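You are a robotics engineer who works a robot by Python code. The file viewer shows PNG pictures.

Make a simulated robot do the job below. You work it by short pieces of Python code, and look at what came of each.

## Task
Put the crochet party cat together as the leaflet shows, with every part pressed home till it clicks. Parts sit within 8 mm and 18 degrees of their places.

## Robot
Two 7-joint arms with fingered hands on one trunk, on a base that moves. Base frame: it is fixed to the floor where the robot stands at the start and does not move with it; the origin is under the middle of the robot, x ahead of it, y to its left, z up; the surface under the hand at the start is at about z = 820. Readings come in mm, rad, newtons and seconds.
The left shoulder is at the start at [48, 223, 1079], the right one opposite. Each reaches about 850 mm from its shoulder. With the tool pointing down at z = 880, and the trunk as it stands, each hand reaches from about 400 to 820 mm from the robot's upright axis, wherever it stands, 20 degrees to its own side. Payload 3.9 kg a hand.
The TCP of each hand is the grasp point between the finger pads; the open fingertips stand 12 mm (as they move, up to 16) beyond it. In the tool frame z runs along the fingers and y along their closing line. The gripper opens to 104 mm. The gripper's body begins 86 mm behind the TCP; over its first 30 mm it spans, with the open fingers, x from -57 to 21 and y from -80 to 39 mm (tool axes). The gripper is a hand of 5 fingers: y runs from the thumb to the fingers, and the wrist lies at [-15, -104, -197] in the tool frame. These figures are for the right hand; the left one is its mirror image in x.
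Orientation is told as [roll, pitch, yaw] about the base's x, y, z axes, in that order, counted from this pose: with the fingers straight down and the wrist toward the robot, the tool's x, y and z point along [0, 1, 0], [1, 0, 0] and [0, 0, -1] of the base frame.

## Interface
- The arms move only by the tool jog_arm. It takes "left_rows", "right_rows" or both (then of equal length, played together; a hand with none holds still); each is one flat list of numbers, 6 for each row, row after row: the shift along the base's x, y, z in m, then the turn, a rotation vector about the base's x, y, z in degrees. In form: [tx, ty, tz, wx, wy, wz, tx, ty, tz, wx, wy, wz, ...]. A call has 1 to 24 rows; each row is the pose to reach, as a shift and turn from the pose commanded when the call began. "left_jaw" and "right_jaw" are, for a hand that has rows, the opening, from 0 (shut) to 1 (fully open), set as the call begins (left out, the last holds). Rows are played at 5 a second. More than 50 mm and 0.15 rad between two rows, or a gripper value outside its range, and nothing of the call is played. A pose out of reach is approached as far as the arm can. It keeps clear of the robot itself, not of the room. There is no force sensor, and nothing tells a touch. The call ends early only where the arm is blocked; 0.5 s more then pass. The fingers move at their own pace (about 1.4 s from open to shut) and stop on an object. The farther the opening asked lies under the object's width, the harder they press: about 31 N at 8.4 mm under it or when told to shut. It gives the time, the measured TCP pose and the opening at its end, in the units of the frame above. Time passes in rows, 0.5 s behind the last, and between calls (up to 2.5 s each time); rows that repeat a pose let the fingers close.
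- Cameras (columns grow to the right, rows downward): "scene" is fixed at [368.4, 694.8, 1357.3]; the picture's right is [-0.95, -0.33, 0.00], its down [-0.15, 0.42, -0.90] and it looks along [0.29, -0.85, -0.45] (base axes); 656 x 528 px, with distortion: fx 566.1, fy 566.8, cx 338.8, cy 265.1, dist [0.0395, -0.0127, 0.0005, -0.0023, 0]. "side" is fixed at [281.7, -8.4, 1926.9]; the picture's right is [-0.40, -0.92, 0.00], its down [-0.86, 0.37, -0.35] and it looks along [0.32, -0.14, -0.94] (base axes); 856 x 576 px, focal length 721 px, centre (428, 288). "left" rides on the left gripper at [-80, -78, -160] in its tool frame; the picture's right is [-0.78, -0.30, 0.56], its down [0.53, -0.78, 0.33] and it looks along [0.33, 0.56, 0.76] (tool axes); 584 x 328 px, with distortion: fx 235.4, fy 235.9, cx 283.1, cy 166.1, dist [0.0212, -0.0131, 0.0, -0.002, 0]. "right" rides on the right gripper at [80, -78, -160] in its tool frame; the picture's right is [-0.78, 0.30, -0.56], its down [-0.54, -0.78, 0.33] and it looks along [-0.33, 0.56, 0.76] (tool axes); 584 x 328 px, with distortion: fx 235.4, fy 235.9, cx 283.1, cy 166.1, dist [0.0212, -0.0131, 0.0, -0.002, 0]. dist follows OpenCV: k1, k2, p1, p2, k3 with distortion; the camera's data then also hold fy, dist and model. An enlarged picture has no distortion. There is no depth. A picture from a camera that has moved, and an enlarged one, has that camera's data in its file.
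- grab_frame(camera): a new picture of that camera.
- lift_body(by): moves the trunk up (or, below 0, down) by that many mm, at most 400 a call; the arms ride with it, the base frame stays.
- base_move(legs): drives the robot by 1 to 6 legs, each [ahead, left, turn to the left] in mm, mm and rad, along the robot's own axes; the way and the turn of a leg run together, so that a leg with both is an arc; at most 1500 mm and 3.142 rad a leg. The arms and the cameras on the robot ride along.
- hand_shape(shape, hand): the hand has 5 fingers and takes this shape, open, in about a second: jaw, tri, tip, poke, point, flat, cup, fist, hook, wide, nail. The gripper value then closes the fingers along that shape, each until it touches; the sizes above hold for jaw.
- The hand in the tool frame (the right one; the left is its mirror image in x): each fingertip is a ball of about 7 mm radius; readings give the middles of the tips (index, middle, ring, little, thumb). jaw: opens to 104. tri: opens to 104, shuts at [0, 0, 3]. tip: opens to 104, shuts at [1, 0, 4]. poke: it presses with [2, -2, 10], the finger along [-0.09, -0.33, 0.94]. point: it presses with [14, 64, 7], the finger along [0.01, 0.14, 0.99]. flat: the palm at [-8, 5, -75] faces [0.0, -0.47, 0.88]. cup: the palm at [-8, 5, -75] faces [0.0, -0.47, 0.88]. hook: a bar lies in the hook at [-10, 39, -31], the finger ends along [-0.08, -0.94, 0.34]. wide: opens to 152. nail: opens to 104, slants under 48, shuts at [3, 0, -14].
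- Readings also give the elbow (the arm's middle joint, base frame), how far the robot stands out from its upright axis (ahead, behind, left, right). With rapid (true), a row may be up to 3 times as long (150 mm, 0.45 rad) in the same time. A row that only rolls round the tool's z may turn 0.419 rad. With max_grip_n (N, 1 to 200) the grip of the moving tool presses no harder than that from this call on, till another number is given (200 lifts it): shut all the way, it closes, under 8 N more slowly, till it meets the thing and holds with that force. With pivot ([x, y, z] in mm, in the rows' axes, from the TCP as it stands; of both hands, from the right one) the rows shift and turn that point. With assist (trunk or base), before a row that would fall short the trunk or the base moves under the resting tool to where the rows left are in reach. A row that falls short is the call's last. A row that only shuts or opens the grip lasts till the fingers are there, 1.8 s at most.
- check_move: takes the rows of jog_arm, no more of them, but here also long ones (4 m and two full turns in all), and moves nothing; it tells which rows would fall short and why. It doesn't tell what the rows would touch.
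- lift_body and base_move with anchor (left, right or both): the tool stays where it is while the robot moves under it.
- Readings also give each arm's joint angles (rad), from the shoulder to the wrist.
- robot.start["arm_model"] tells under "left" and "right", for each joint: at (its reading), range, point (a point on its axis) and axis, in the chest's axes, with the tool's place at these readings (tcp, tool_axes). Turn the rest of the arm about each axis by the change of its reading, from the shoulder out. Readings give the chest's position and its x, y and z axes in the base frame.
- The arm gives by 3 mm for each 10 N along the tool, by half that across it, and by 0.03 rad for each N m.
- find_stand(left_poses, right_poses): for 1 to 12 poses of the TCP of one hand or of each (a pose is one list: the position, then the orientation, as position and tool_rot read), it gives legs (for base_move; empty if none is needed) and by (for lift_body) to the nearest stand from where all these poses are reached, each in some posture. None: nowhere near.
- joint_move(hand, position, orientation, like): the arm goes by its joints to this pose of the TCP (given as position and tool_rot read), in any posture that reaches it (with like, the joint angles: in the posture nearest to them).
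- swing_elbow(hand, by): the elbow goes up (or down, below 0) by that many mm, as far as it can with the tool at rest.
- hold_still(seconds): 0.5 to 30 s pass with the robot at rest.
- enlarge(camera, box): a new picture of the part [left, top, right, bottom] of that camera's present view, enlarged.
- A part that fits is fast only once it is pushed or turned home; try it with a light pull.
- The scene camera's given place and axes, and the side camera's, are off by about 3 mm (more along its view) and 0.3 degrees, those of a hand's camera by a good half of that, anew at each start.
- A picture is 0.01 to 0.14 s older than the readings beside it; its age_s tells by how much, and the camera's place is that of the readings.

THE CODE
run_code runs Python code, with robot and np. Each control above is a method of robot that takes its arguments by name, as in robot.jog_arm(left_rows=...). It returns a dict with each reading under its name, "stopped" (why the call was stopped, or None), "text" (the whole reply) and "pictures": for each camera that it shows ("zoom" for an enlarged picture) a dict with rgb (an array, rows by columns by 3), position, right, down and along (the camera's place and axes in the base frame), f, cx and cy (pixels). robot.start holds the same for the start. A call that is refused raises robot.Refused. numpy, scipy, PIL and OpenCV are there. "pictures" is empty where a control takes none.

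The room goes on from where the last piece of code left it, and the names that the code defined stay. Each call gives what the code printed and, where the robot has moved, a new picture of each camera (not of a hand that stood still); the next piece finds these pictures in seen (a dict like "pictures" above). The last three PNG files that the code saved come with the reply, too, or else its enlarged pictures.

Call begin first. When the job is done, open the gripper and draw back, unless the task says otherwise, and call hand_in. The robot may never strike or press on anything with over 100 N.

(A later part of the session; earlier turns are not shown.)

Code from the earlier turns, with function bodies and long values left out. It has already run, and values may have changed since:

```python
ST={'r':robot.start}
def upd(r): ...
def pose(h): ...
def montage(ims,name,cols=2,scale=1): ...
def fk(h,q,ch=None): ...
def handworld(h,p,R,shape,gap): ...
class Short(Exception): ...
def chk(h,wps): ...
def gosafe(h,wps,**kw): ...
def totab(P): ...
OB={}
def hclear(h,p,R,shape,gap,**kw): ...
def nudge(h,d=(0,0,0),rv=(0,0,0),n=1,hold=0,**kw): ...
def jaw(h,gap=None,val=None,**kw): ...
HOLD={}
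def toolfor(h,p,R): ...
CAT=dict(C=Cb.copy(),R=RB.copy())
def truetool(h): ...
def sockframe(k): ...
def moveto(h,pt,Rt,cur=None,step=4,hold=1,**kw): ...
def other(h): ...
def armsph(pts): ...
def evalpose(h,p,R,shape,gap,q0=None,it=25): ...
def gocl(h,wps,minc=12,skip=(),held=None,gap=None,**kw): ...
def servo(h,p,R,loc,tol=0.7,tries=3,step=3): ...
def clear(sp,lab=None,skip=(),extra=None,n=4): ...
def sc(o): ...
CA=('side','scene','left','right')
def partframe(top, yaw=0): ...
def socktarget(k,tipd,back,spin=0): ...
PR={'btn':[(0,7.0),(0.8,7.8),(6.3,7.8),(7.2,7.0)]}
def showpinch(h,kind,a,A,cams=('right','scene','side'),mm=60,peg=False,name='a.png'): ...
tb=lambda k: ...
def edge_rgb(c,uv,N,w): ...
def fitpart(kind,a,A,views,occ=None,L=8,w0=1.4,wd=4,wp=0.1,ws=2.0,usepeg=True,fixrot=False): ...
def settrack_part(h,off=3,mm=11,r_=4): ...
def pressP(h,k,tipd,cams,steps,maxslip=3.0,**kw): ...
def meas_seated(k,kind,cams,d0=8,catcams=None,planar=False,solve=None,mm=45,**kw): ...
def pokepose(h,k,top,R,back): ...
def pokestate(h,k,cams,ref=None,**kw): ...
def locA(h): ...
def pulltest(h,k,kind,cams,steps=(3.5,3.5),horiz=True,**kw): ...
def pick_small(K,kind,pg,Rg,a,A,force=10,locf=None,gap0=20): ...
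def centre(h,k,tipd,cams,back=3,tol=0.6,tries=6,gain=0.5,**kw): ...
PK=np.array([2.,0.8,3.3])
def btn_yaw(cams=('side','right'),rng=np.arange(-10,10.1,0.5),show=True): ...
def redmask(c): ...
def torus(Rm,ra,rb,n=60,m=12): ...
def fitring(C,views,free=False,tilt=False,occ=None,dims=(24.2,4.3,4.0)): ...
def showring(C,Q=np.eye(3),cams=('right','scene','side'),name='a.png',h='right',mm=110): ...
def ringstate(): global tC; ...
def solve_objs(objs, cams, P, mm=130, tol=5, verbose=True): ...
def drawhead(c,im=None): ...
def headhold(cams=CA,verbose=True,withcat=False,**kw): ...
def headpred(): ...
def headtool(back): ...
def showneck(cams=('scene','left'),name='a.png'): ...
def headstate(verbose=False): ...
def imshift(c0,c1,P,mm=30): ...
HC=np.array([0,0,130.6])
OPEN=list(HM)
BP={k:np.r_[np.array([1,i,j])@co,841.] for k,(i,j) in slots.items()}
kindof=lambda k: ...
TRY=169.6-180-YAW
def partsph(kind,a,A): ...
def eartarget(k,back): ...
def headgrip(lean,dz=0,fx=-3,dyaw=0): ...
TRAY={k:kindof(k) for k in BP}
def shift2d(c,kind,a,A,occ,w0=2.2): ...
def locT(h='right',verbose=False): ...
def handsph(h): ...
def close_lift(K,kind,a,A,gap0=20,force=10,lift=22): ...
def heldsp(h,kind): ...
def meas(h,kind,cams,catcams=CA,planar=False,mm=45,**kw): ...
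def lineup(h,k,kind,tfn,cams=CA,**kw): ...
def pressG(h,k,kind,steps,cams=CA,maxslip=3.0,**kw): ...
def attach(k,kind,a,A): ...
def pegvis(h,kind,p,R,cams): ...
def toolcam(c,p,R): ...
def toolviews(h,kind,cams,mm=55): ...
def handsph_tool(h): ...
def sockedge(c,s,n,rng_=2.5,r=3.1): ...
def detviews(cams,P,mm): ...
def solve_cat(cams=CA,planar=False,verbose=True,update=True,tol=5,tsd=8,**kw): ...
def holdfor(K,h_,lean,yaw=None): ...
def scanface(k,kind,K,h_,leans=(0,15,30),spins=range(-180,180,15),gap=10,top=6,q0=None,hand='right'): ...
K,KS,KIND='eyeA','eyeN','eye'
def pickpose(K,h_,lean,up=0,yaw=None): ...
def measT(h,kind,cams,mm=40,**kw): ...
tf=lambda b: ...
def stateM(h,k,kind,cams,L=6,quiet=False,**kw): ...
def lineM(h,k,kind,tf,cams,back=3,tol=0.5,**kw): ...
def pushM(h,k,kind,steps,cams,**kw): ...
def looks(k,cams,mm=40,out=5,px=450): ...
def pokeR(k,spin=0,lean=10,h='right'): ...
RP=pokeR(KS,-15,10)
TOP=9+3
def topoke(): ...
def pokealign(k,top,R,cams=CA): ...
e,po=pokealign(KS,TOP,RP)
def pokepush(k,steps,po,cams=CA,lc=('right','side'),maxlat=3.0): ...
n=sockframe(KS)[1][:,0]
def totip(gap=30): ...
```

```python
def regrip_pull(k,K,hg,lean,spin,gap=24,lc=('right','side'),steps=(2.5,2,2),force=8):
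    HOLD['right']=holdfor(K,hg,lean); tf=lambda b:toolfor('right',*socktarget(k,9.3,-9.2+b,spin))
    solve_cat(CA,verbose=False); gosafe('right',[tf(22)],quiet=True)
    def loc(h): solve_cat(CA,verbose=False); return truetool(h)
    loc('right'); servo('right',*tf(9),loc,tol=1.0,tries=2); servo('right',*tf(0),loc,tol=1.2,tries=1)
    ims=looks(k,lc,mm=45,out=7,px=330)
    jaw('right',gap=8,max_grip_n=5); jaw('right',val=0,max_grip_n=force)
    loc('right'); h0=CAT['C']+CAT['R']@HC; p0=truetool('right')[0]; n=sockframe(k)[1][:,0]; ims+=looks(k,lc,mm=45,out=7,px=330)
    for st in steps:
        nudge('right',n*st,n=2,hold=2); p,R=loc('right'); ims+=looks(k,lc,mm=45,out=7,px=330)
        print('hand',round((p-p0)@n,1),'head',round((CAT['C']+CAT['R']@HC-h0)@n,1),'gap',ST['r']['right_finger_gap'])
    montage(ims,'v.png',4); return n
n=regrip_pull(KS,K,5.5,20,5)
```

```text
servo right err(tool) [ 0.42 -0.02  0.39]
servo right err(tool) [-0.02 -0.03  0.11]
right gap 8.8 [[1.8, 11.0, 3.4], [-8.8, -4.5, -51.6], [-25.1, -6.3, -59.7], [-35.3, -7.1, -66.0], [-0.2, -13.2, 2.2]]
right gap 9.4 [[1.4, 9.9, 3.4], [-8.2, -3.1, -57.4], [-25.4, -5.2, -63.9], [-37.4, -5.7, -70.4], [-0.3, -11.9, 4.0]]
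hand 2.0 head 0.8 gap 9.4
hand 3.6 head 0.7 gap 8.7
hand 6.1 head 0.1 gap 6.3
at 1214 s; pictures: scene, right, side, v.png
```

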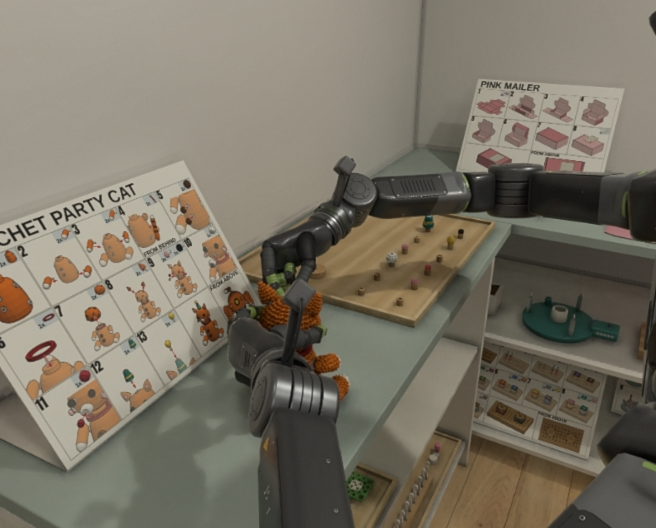

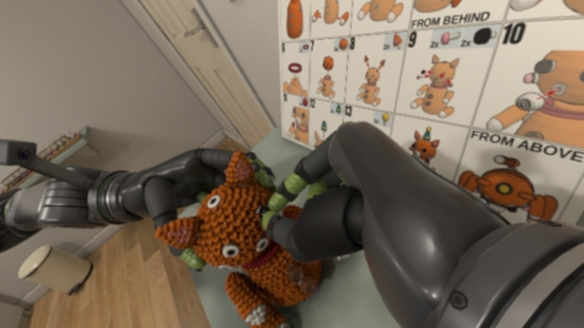

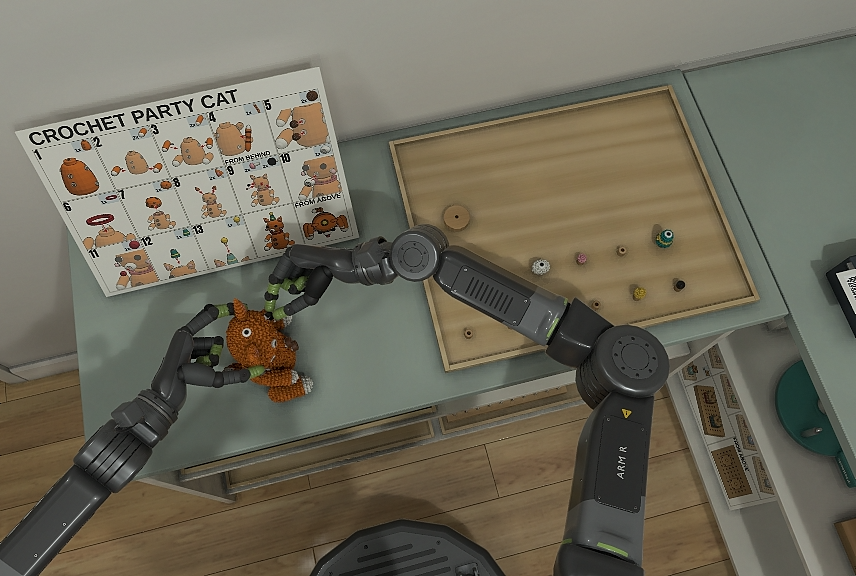

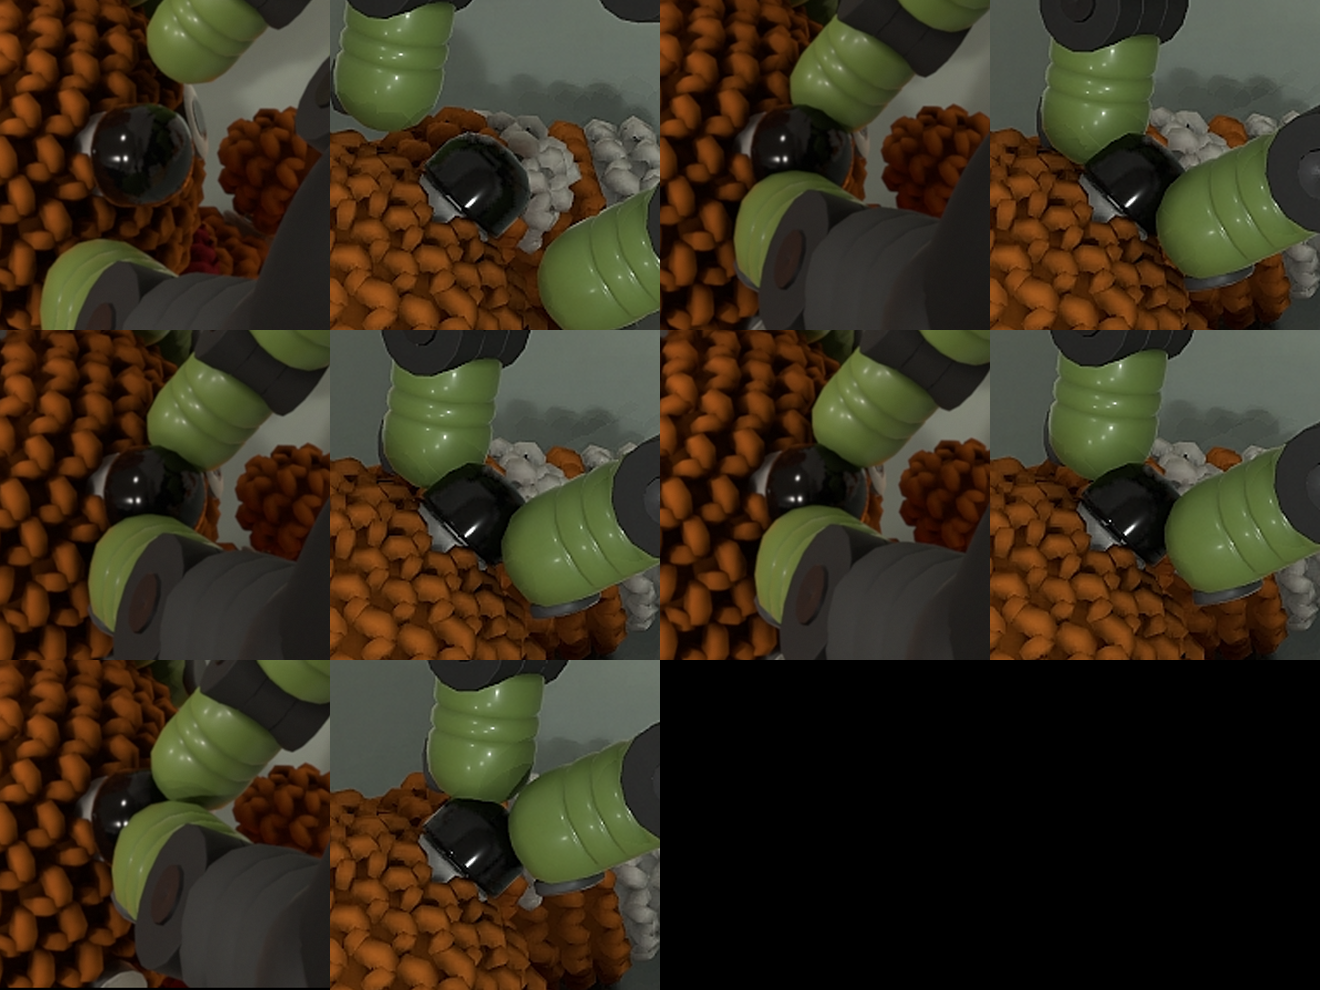

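```python
print(PR['eye'])
jaw('right',gap=24,max_grip_n=10); nudge('right',n*10,n=3); nudge('right',n*30,n=3,hold=1)
solve_cat(CA,verbose=False); attach(KS,'eye',*socktarget(KS,9.3,-9.2))
K,KS,KIND='eyeB','eyeY','eye'; HG=3.0; LEAN=30
pp,Rp=pickpose(K,HG,LEAN,30); print(totab(pp), chk('right',[(pose('right')[0]+[0,-60,30],None),(pp+[0,0,80],Rp),(pp,Rp)]))
print(evalpose('right',pp,Rp,'tip',30)[:3])
```

```text
[(-10.3, 1), (-9.5, 3.5), (-7.5, 5.8), (-5, 6.75), (0, 6.75)]
right gap 24.6 [[-0.6, 20.2, 4.2], [-8.6, -5.4, -50.2], [-25.3, -7.2, -57.0], [-36.8, -5.5, -64.1], [-0.3, -20.4, 3.3]]
[ 569.41 -452.81  877.38] every row is in reach
(array([ 1.33,  1.56, -1.35,  1.81,  0.82, -0.99,  0.36]), np.float64(0.00019560457320521468), np.float64(0.7047492745416348))
at 1218 s; pictures: scene, right, side, 4293_zoom.png, 4294_zoom.png, 4295_zoom.png
```

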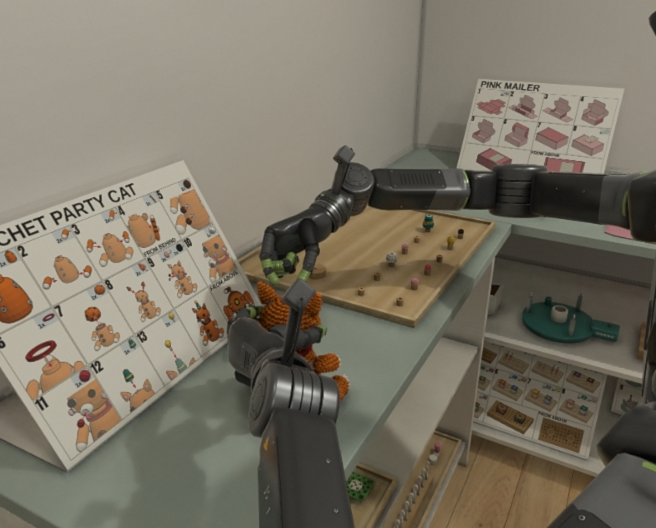

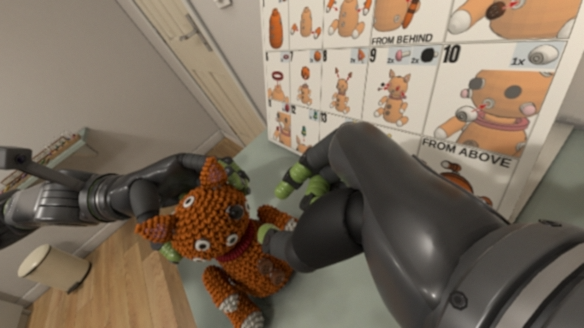

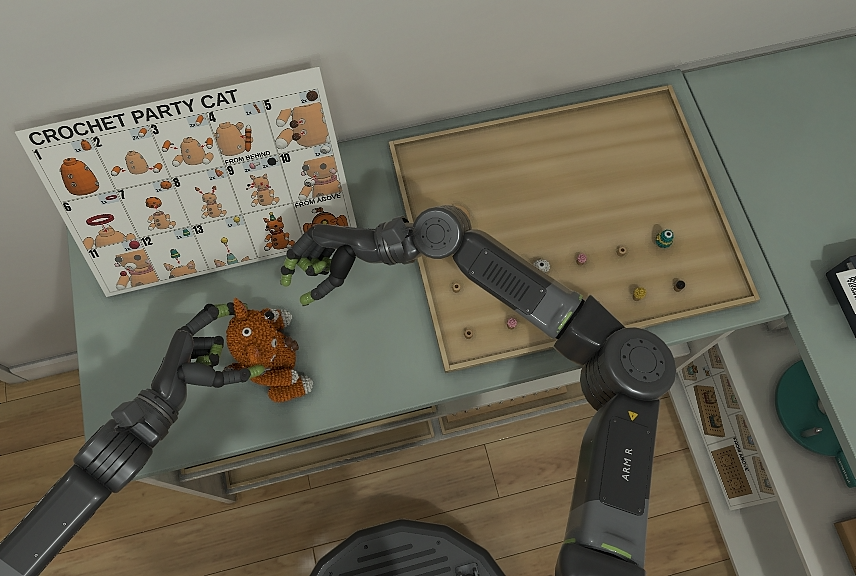

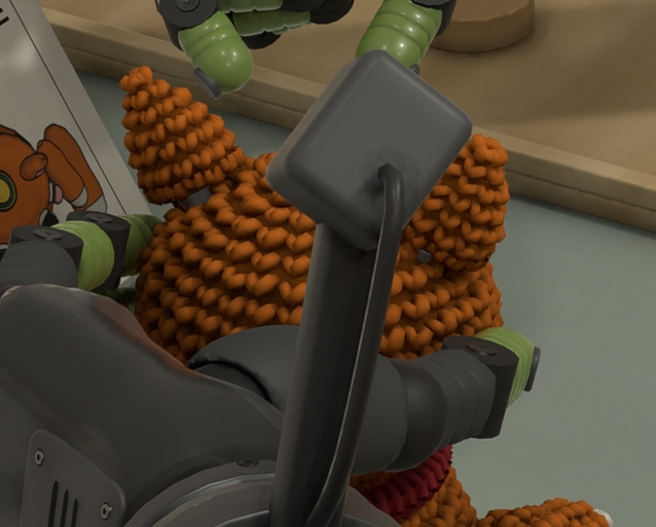

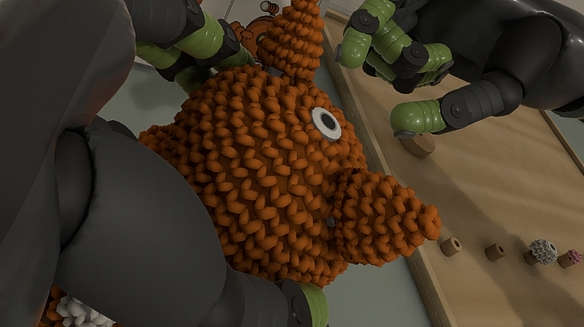

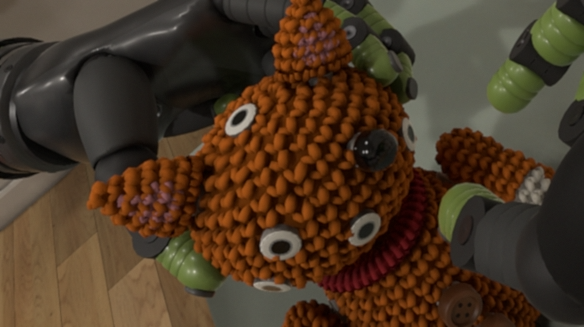

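```python
print(OB.keys())
def gopick(K,hg,lean,gap=34,yaw=None,first=(0,-60,30)):
    jaw('right',gap=gap)
    p0,Ra=pose('right'); pp,Rp=pickpose(K,hg,lean,30,yaw)
    gocl('right',[(p0+np.array(first,float),Ra),(pp+[0,0,90],Rp),(pp,Rp)],minc=8)
    servo('right',*pickpose(K,hg,lean,12,yaw),locT)
    showpinch('right',TRAY[K],*partframe(BP[K],TRY),peg=False,name='b.png',cams=('right','scene','side'),mm=80)
gopick(K,HG,LEAN)
```

```text
dict_keys(['earA', 'chkA', 'earB', 'eyeA', 'chkB', 'pom', 'eyeB', 'btnA', 'btnB', 'muz', 'hat', 'nose', 'body', 'scenecam', 'stand'])
right gap 32.3 [[0.5, 24.0, 4.0], [-9.2, -3.7, -46.1], [-24.2, -7.3, -55.1], [-37.3, -7.9, -62.1], [0.9, -24.4, 3.2]]
clear [(23.3, 'eyeB', 'itip', 35), (33.6, 'rim', 'ttip', 35), (39.1, 'hat', 'itip', 35)]
right at [ 487.6 -535.   878.4] err [ 0.78 -4.22 -1.02] [ 0.07 -0.07 -0.37] gap 32.5 q [ 1.58  1.57 -1.59  1.84  0.82 -1.    0.37]
servo right err(tool) [ 0.09 -0.52  0.29]
at 1228 s; pictures: scene, right, side, b.png
```

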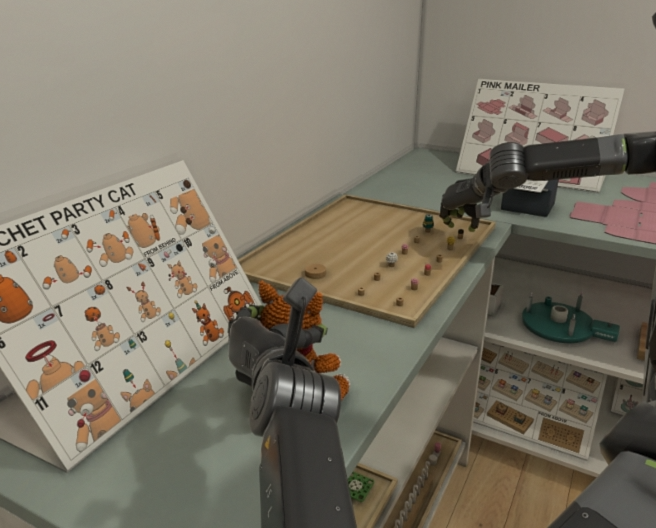

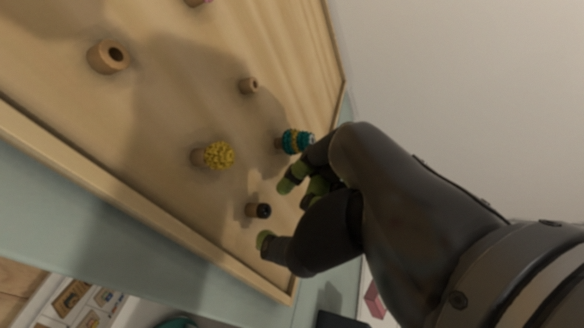

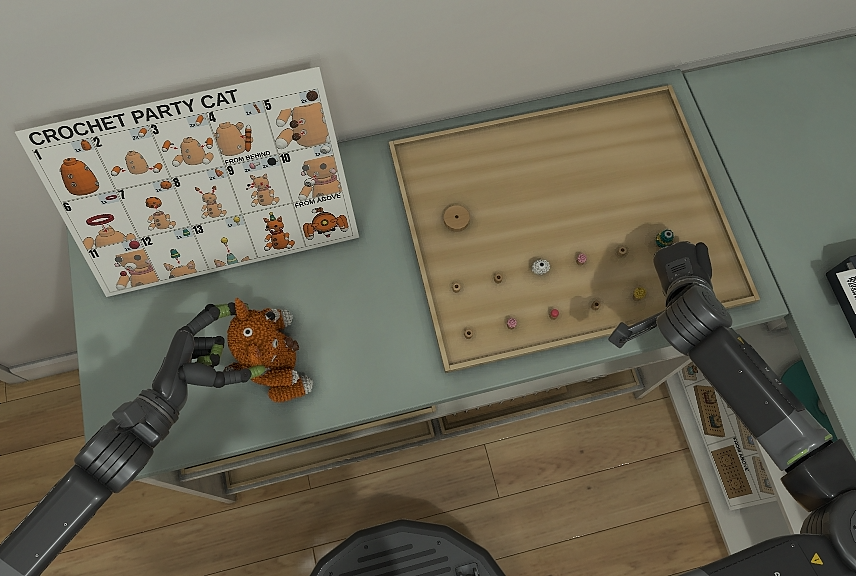

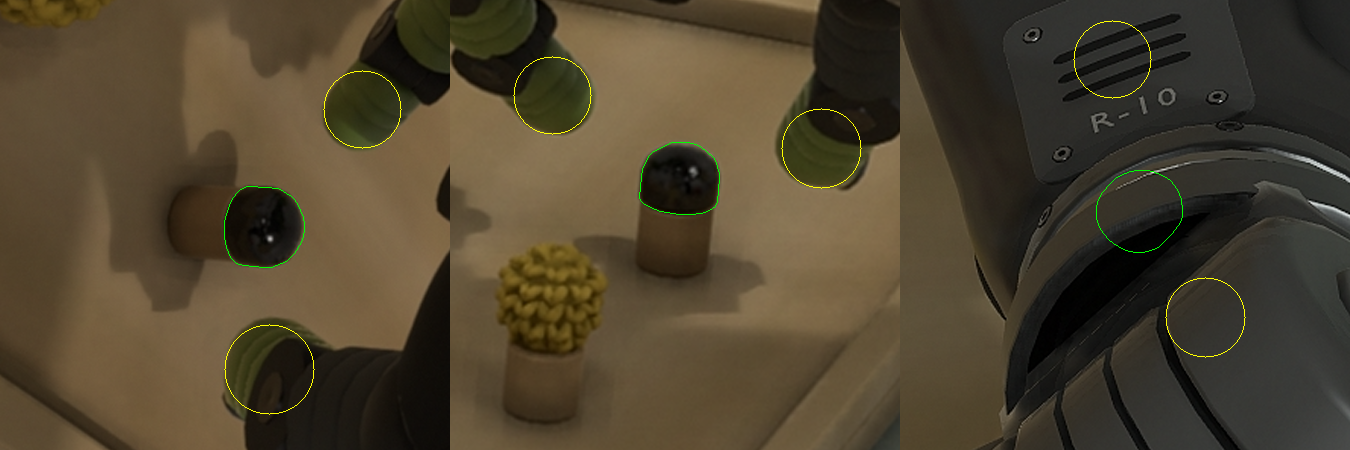

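```python
HG=3.2
servo('right',*pickpose(K,HG,LEAN,0),locT)
close_lift(K,KIND,*partframe(BP[K],TRY),gap0=22,force=10)
PR['eye']=[(-9.4,1),(-8.7,3.5),(-6.9,5.7),(-4.5,6.6),(0,6.6)]
measT('right',KIND,('right','scene'),L=6,w0=2.0)
def scanheld(k,spins=range(-180,180,15),gap=10,top=8,q0=None,hand='right'):
    out=[]; o_='left' if hand=='right' else 'right'; t,Q=HOLD[hand]
    ex_={'other':np.vstack([other(hand),armsph(fk(o_,ST['r'][o_+'_joint angles'])[2])[-12:]])}
    for sp in spins:
        a,A=socktarget(k,9.3,-9,sp); R=A@Q.T; p=a-R@t
        s,l=handworld(hand,p,R,'tip',gap); far=np.linalg.norm(s[:,:3]-a,axis=1)>24
        c_far=clear(s[far],[x for x,f in zip(l,far) if f],extra=ex_,n=1)[0]; s2,_=handworld(hand,p,R,'tip',gap+12)
        c_o=(np.linalg.norm(s2[:,None,:3]-ex_['other'][None,:,:3],axis=2)-s2[:,None,3]-ex_['other'][None,:,3]).min()
        q,e,m,pts=evalpose(hand,p,R,'tip',gap,q0=q0)
        if e>1: continue
        ca=clear(armsph(pts),extra=ex_,n=1)[0]; v,_,_=pegvis(hand,KIND,p+sockframe(k)[1][:,0]*13,R,('side','right'))
        print(k,sp,round(m,2),c_far,'other(open)',round(c_o,1),ca[:2],q.round(1),R[:,2].round(2),{c:float(x[0]) for c,x in v.items()})
scanheld(KS,range(-120,31,15))
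```

```text
servo right err(tool) [0.2  0.28 0.31]
right gap 23.8 [[1.3, 14.9, 2.0], [-9.0, -4.6, -48.6], [-25.0, -6.7, -56.1], [-34.9, -7.8, -62.9], [-0.4, -16.8, 2.0]]
right gap 11.9 [[0.5, 12.4, 3.9], [-9.4, -2.3, -51.2], [-24.7, -6.0, -57.7], [-36.0, -6.6, -65.1], [-0.2, -11.4, 2.9]]
right gap 9.8 [[0.5, 12.4, 3.9], [-8.9, -3.2, -57.6], [-25.3, -5.5, -64.1], [-36.6, -6.0, -69.1], [-0.4, -10.4, 2.4]]
[ 2.11 -0.06  7.05] [ 0.5  -0.01  0.87]
9.8
tip(tool) [ 6.22 -0.8  14.23] moved [-0.54 -0.68 -0.87] origin [ 2.07 -0.46  5.91] dir [ 0.45 -0.04  0.89]
eyeY -120 0.55 (11.4, 'body', 'ttip') other(open) 22.6 (142.5, 'chkB') [ 1.4  0.5 -1.3  1.4  2.3 -1.3  2.4] [0.07 1.   0.06] {'side': 2.5, 'right': 2.5}
eyeY -105 0.59 (12.1, 'body', 'ttip') other(open) 26.5 (164.4, 'chkB') [ 1.5  0.5 -1.3  1.5  2.1 -1.2  2.4] [ 0.03  1.   -0.05] {'side': 0.4, 'right': 2.5}
eyeY -90 0.6 (12.4, 'body', 'ttip') other(open) 30.4 (177.1, 'rim') [ 1.5  0.6 -1.3  1.6  1.9 -1.2  2.4] [ 0.03  0.99 -0.16] {'side': -1.2, 'right': 2.5}
eyeY -75 0.58 (12.6, 'body', 'ttip') other(open) 29.5 (178.8, 'body') [ 1.5  0.6 -1.3  1.7  1.7 -1.1  2.4] [ 0.05  0.96 -0.28] {'side': -1.4, 'right': 2.5}
eyeY -60 0.59 (12.3, 'body', 'itip') other(open) 25.7 (134.9, 'rim') [ 1.3  0.5 -1.   1.8  1.3 -1.3  2.4] [ 0.09  0.92 -0.38] {'side': -0.1, 'right': 2.5}
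eyeY -45 0.55 (12.2, 'body', 'ttip') other(open) 22.0 (132.6, 'table') [ 1.3  0.5 -1.   2.   1.1 -1.3  2.4] [ 0.16  0.87 -0.46] {'side': 2.0, 'right': 2.5}
eyeY -30 0.45 (12.0, 'body', 'ttip') other(open) 18.7 (120.8, 'table') [ 1.2  0.5 -1.1  2.1  0.8 -1.4  2.3] [ 0.25  0.82 -0.52] {'side': 4.1, 'right': 2.5}
eyeY -15 0.36 (11.7, 'body', 'ttip') other(open) 16.2 (100.6, 'table') [ 1.2  0.5 -1.   2.2  0.5 -1.4  2.2] [ 0.34  0.76 -0.55] {'side': 4.1, 'right': 2.5}
eyeY 0 0.3 (11.0, 'body', 'ttip') other(open) 15.0 (84.6, 'table') [ 1.   0.5 -1.   2.2  0.2 -1.3  2.1] [ 0.45  0.71 -0.55] {'side': 4.1, 'right': 2.5}
eyeY 15 0.28 (10.6, 'body', 'ttip') other(open) 15.3 (83.6, 'table') [ 0.9  0.5 -1.   2.2 -0.  -1.2  1.9] [ 0.55  0.66 -0.52] {'side': 4.1, 'right': 2.5}
eyeY 30 0.29 (10.0, 'body', 'ttip') other(open) 16.9 (98.7, 'table') [ 0.8  0.5 -1.   2.2 -0.3 -1.   1.8] [ 0.64  0.62 -0.46] {'side': 4.1, 'right': 2.5}
at 1236 s; pictures: scene, right, side, b.png, fit.png
```

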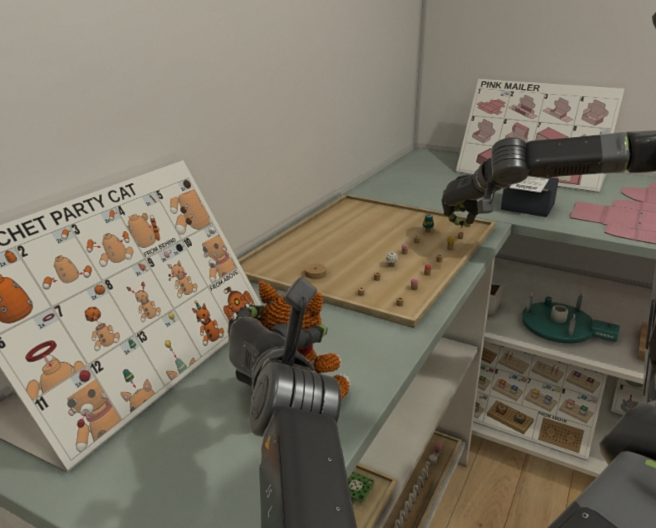

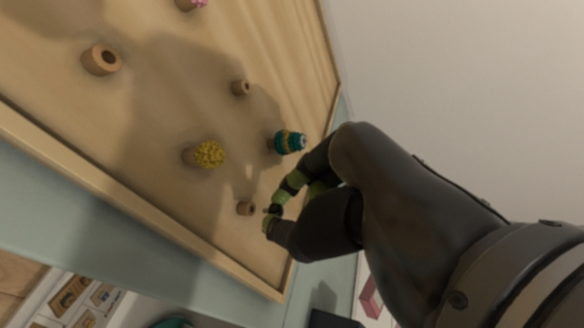

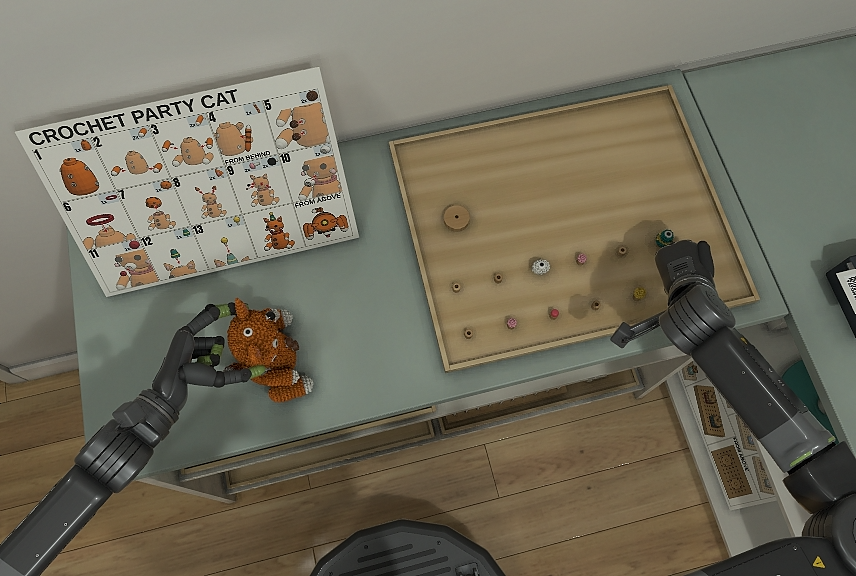

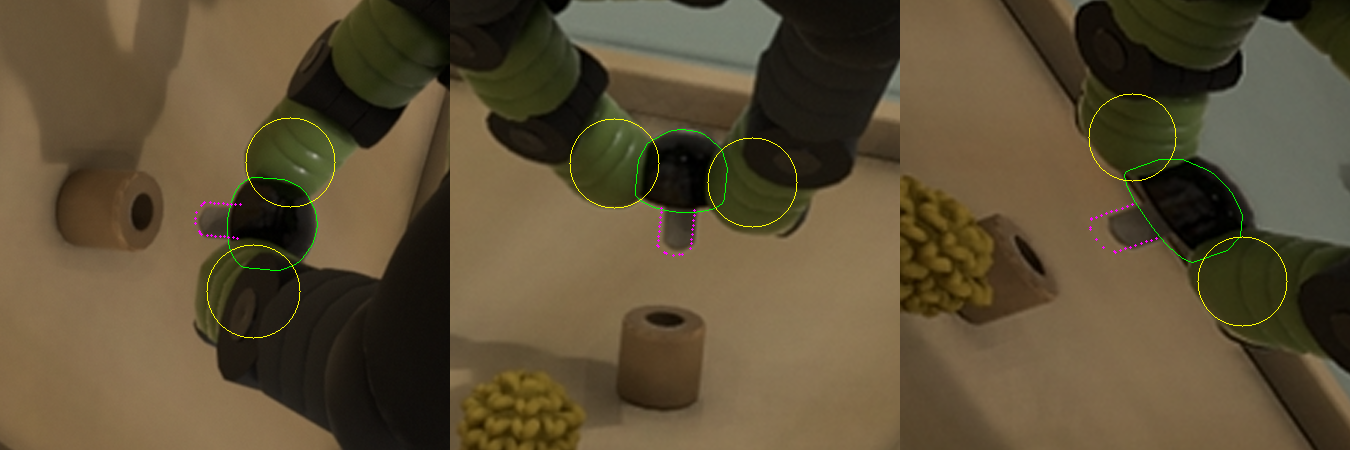

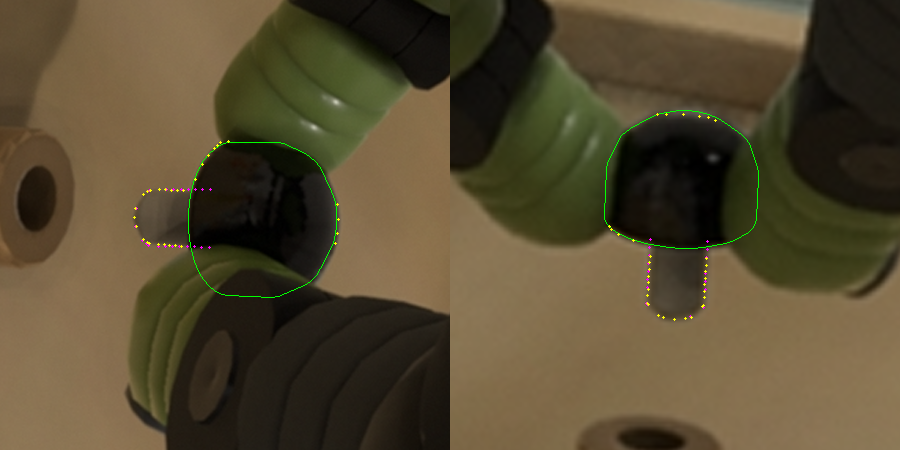

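```python
SPIN=-35
tf=lambda b:socktarget(KS,9.3,b,SPIN)
p0,Ra=pose('right'); pt,Rt=toolfor('right',*tf(70))
gocl('right',[(p0+[0,0,80],Ra),(pt,Rt)],held=heldsp('right',KIND))
solve_cat(CA)
gocl('right',[toolfor('right',*tf(22))],held=heldsp('right',KIND))
stateM('right',KS,KIND,('right','side','scene','left'),w0=2.0); solve_cat(CA)
```

```text
clear [(34.4, 'eyeB', 'held', 0), (47.9, 'tray', 'held', 0), (50.7, 'rim', 'ttip', 0)]
right at [573.7   2.9 970.7] err [ 0.68 -1.26  1.95] [-0.03 -0.21  0.22] gap 10.5 q [ 1.54  0.85 -1.34  2.22  1.09 -1.11  2.45]
obj 0 [636.39 104.43 822.04] yaw -93.7 tilt [-0.21  0.11] moved [ 0.57 -0.81  0.66] {'side': ['hat', 'eyeY'], 'scene': [], 'left': ['hat'], 'right': ['hat', 'eyeY', 'muz', 'chkY']}
rms 0.04
clear [(23.1, 'body', 'held', 2), (47.2, 'other', 'ttip', 2), (115.2, 'table', 'curl', 2)]
right at [595.7  42.3 967.9] err [ 0.91  1.03 -0.34] [ 0.15  0.1  -0.11] gap 10.5 q [ 1.54  0.7  -1.35  2.13  1.02 -1.15  2.5 ]
eyeY out/side/up [23.91 -0.54 -0.47] ang [-2.25  6.98] | in hand: origin [1.67 0.82 7.06] dir [ 0.52 -0.13  0.84] gap 10.5 | head [636.01 104.74 951.73]
obj 0 [636.34 104.85 821.12] yaw -93.7 tilt [-0.14 -0.04] moved [ 0.32  0.11 -0.01] {'side': ['hat', 'eyeY'], 'scene': [], 'left': ['hat'], 'right': ['hat', 'eyeY', 'muz', 'chkY']}
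rms 0.05
at 1243 s; pictures: scene, right, side, fit.png
```

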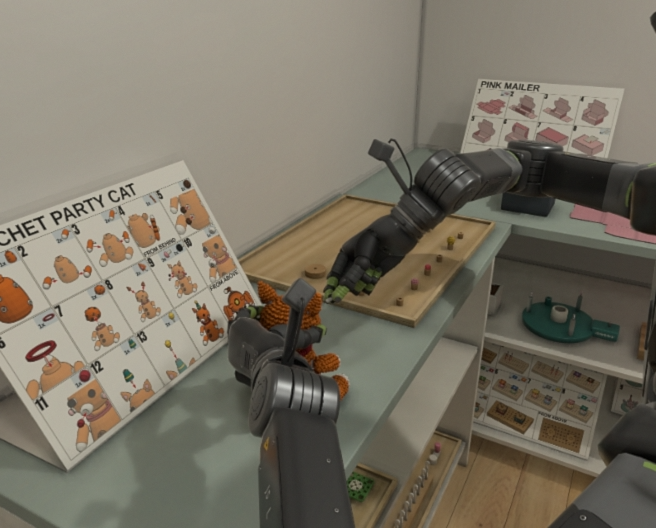

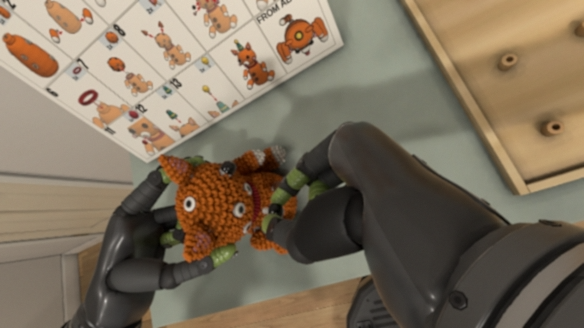

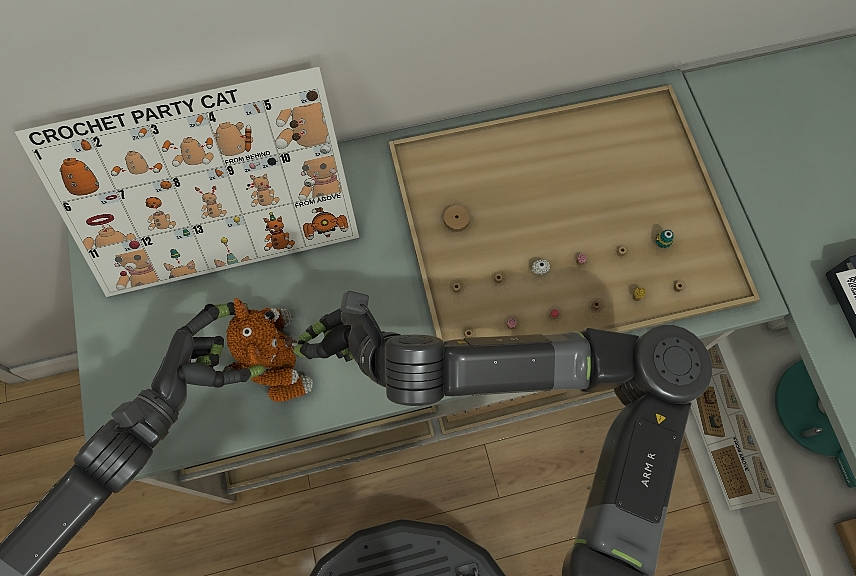

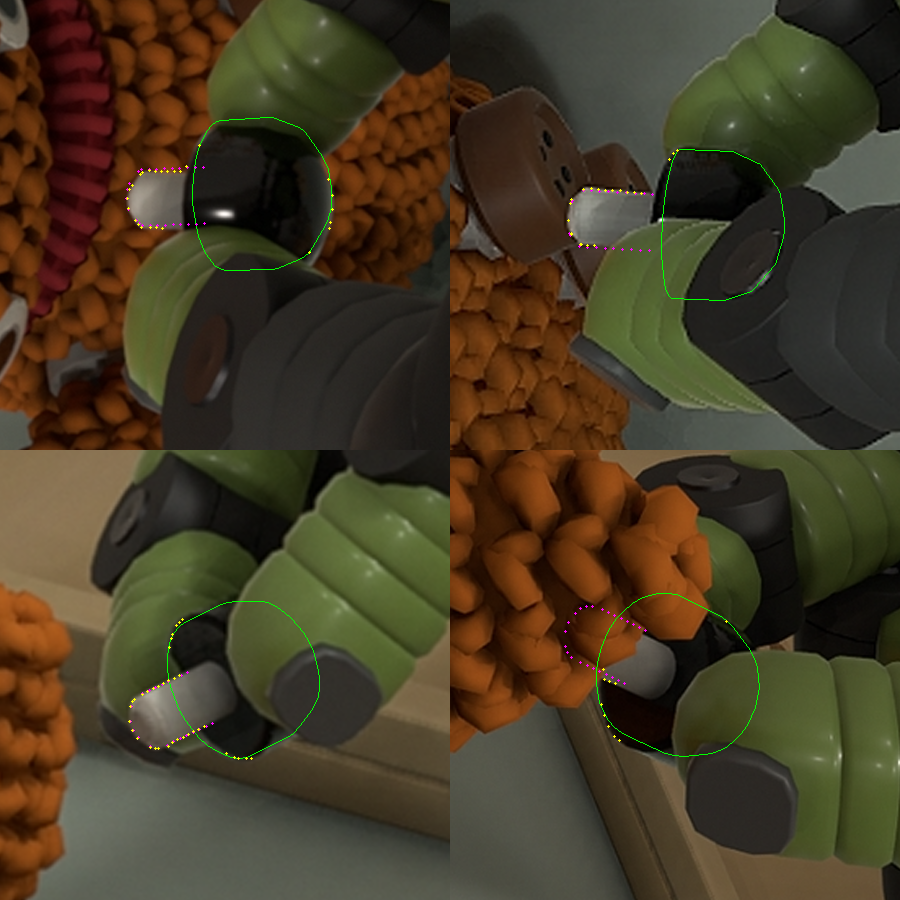

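```python
CM=('right','side','scene')
e=lineM('right',KS,KIND,tf,CM,wd=8)
```

```text
eyeY out/side/up [23.94 -0.58 -0.43] ang [-2.01  5.67] | in hand: origin [1.77 0.68 6.9 ] dir [ 0.51 -0.12  0.85] gap 10.5 | head [636.01 104.76 951.73]
eyeY out/side/up [11.97  1.34 -0.97] ang [ 2.41 -2.51] | in hand: origin [1.71 0.43 7.19] dir [ 0.5  -0.07  0.87] gap 10.1 | head [636.15 105.13 951.93]
eyeY out/side/up [8.78 0.06 0.33] ang [-0.21  0.46] | in hand: origin [1.99 0.18 6.78] dir [ 0.5  -0.07  0.86] gap 10.1 | head [636.34 105.11 951.37]
eyeY out/side/up [2.61 0.2  1.14] ang [ 0.16 -1.25] | in hand: origin [ 2.27 -0.09  6.45] dir [ 0.48 -0.05  0.88] gap 10.1 | head [636.08 105.06 951.88]
eyeY out/side/up [2.51 0.2  0.43] ang [-0.25 -1.1 ] | in hand: origin [1.7  0.54 7.75] dir [ 0.48 -0.05  0.88] gap 10.1 | head [636.27 105.03 951.38]
at 1247 s; pictures: scene, right, side, fit.png
```

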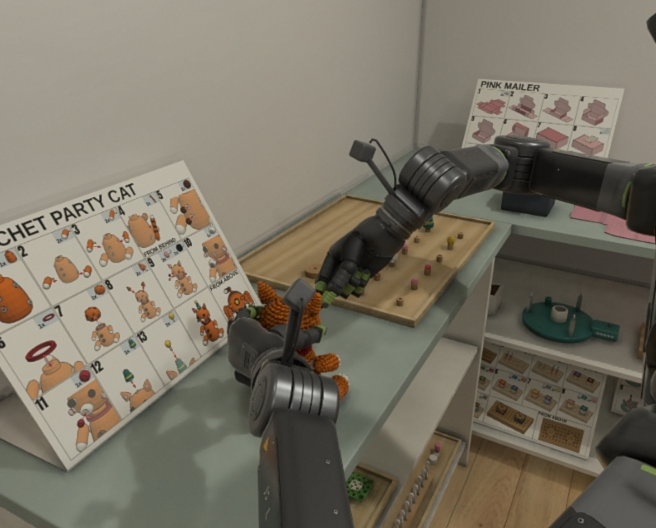

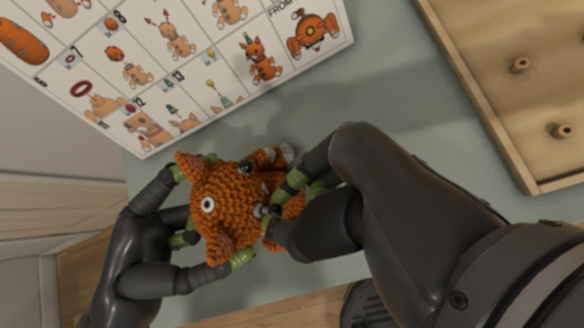

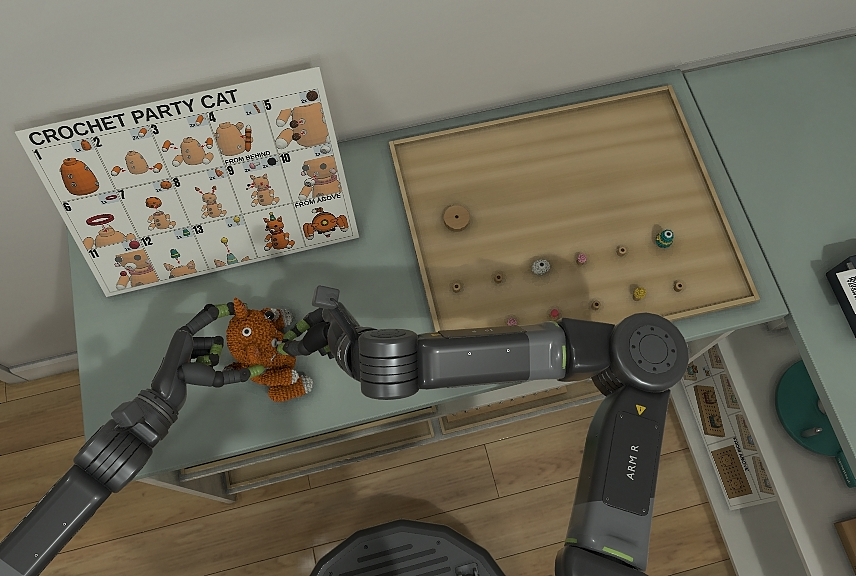

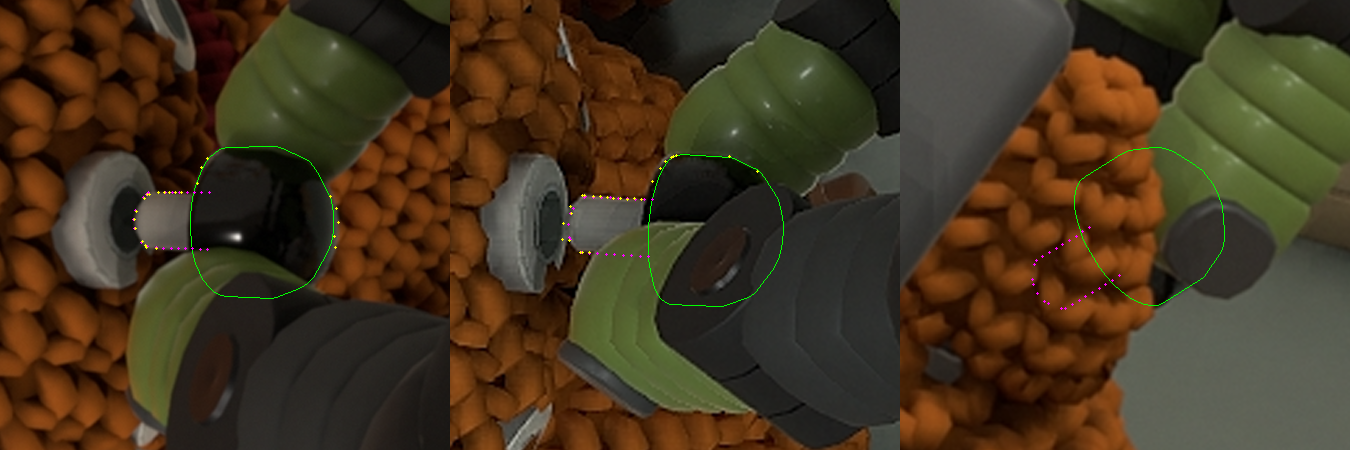

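```python
OPEN.remove(KS)
Qs=sockframe(KS)[1]; n=Qs[:,0]; ims=[]
def pushL(k,steps,lc=('right','side'),first=(0,0,0)):
    Qs=sockframe(k)[1]; ims=[]; tot=0
    for i,st in enumerate(steps):
        nudge('right',-Qs[:,0]*st+(Qs@np.array(first,float) if i==0 else 0),n=max(1,int(st/1.3)),hold=2); tot+=st
        solve_cat(CA,verbose=False); ims+=looks(k,lc,mm=40,out=5,px=330); p,R=truetool('right'); t,Q=HOLD['right']; s,Q2=sockframe(k)
        print(tot,'e(rigid)',Q2.T@(p+R@(t+Q[:,1]*9.3)-s),'head',CAT['C']+CAT['R']@HC,'gap',ST['r']['right_finger_gap'])
    montage(ims,'v.png',4)
pushL(KS,[3,2.2,2.2],first=(0,0,-0.4))
```

```text
3 e(rigid) [-0.3  -0.34 -0.86] head [636.28 105.1  951.61] gap 10.1
5.2 e(rigid) [-2.57 -0.21 -0.07] head [636.32 105.37 951.18] gap 10.1
7.4 e(rigid) [-5.19 -0.06 -0.36] head [636.23 105.22 951.42] gap 10.0
at 1250 s; pictures: scene, right, side, v.png
```

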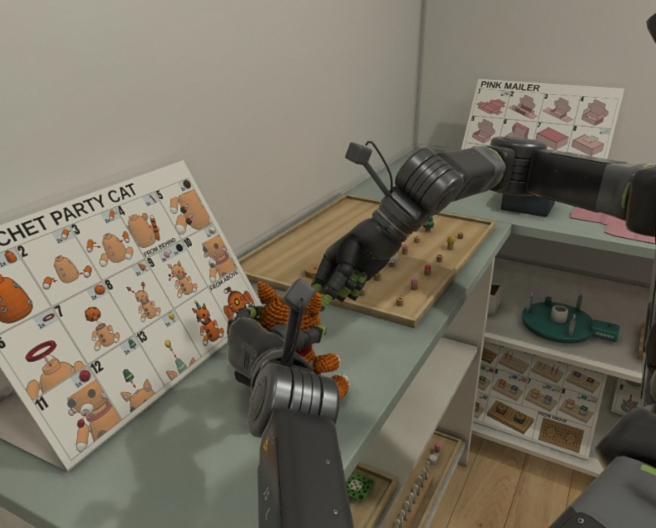

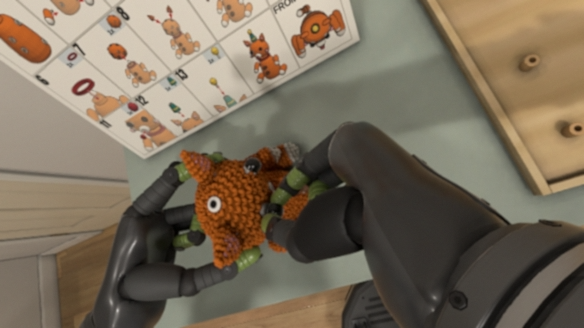

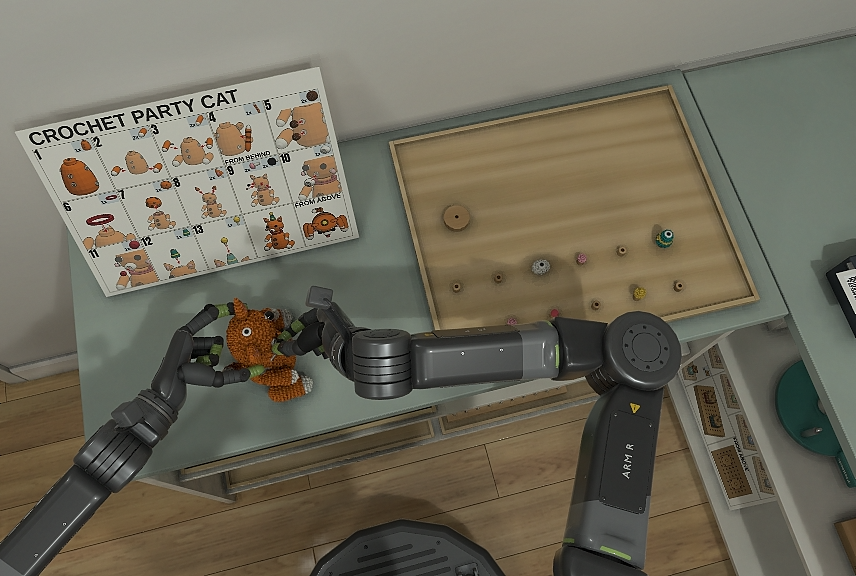

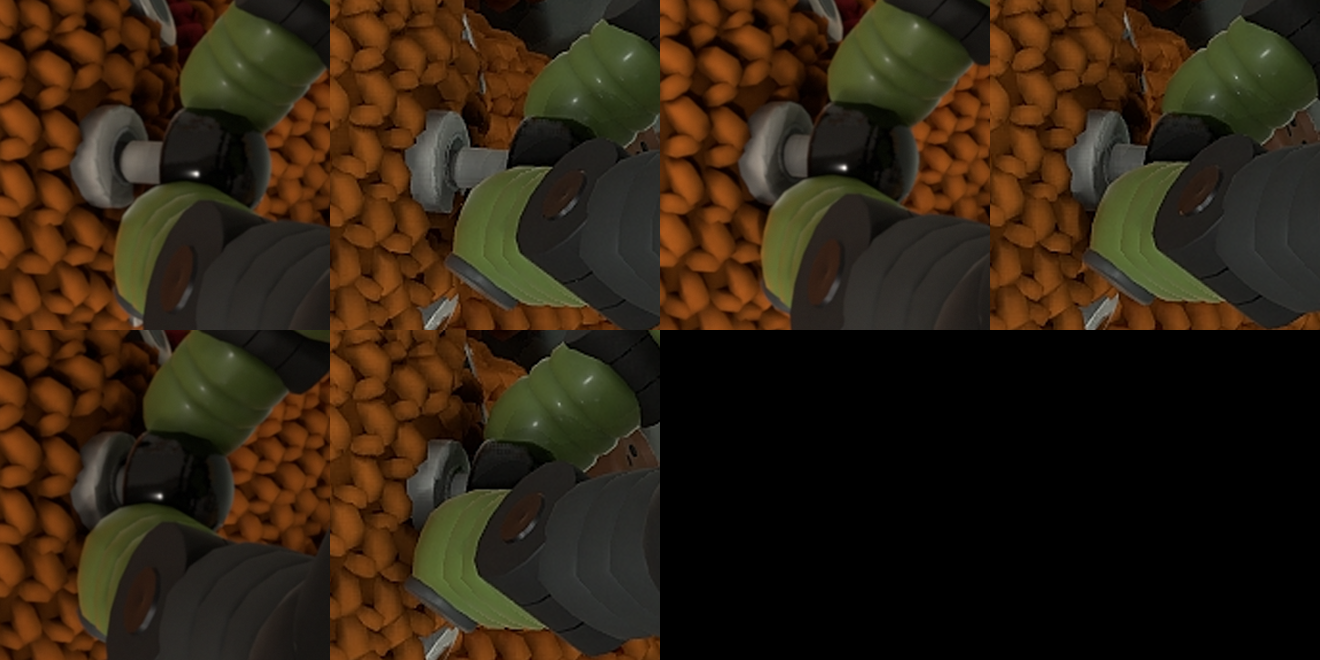

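```python
pushL(KS,[2])
def release(k,back=40):
    n=sockframe(k)[1][:,0]
    jaw('right',gap=16,max_grip_n=10); jaw('right',gap=24)
    nudge('right',n*10,n=4); nudge('right',n*(back-10),n=3,hold=1); solve_cat(CA,verbose=False)
release(KS,45)
montage(looks(KS,('right','side')),'v.png',2)
def scanpoke(k,spins,leans=(0,15),top=9):
    n=sockframe(k)[1][:,0]
    for sp in spins:
        for ln in leans:
            R=pokeR(k,sp,ln); p,R=pokepose('right',k,top,R,0); q,e,m,pts=evalpose('right',p,R,'tip',0,q0=ST['r']['right_joint angles'])
            print(sp,ln,round(e,2),round(m,2),q.round(1),R[:,2].round(2),hclear('right',p+n*15,R,'tip',0,n=2,extra={'other':other('right')}),clear(armsph(pts),n=1))
scanpoke(KS,(-90,-60,-30,0))
```

```text
2 e(rigid) [-6.22  0.56 -0.29] head [636.85 105.6  950.87] gap 10.2
right gap 14.6 [[0.9, 12.5, 2.9], [-9.2, -2.2, -57.9], [-25.1, -4.4, -66.0], [-37.6, -5.6, -70.4], [0.7, -14.2, 3.8]]
right gap 24.0 [[-0.3, 20.3, 3.2], [-8.0, -4.3, -50.5], [-25.1, -7.1, -58.8], [-35.6, -8.1, -62.9], [-0.1, -19.8, 3.6]]
-90 0 9.39 0.0 [ 1.   0.1 -0.5  1.9  0.8 -2.   3. ] [ 0.54  0.72 -0.43] [(22.2, 'body', 'ttip'), (45.1, 'other', 'ttip')] [(58.0, 'table', '')]
-90 15 1.87 0.07 [ 1.2  0.3 -0.7  1.8  1.2 -1.9  2.9] [ 0.3   0.84 -0.44] [(22.7, 'body', 'ttip'), (45.6, 'other', 'ttip')] [(87.9, 'table', '')]
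-60 0 1.4 0.09 [ 0.8  0.  -0.7  2.2  0.2 -1.9  2.7] [ 0.67  0.66 -0.33] [(22.2, 'body', 'ttip'), (42.9, 'other', 'ttip')] [(72.2, 'table', '')]
-60 15 0.98 0.15 [ 1.1  0.3 -0.8  2.1  0.7 -1.9  2.8] [ 0.47  0.75 -0.47] [(22.8, 'body', 'ttip'), (43.3, 'other', 'ttip')] [(72.7, 'table', '')]
-30 0 0.01 0.25 [ 0.4 -0.  -0.7  2.3 -0.3 -1.4  2.2] [ 0.75  0.64 -0.17] [(22.2, 'body', 'ttip'), (41.4, 'other', 'ttip')] [(134.4, 'table', '')]
-30 15 0.19 0.27 [ 0.9  0.3 -0.9  2.2  0.1 -1.7  2.5] [ 0.62  0.67 -0.4 ] [(22.7, 'body', 'ttip'), (41.8, 'other', 'ttip')] [(65.9, 'table', '')]
0 0 0.02 0.35 [ 0.3  0.1 -0.7  2.2 -0.7 -0.8  2.2] [0.74 0.67 0.  ] [(22.2, 'body', 'ttip'), (41.1, 'other', 'ttip')] [(107.7, 'table', '')]
0 15 0.04 0.27 [ 0.6  0.2 -0.9  2.2 -0.5 -1.3  2.1] [ 0.74  0.63 -0.26] [(22.7, 'body', 'ttip'), (41.4, 'other', 'ttip')] [(117.9, 'table', '')]
at 1255 s; pictures: scene, right, side, v.png
```

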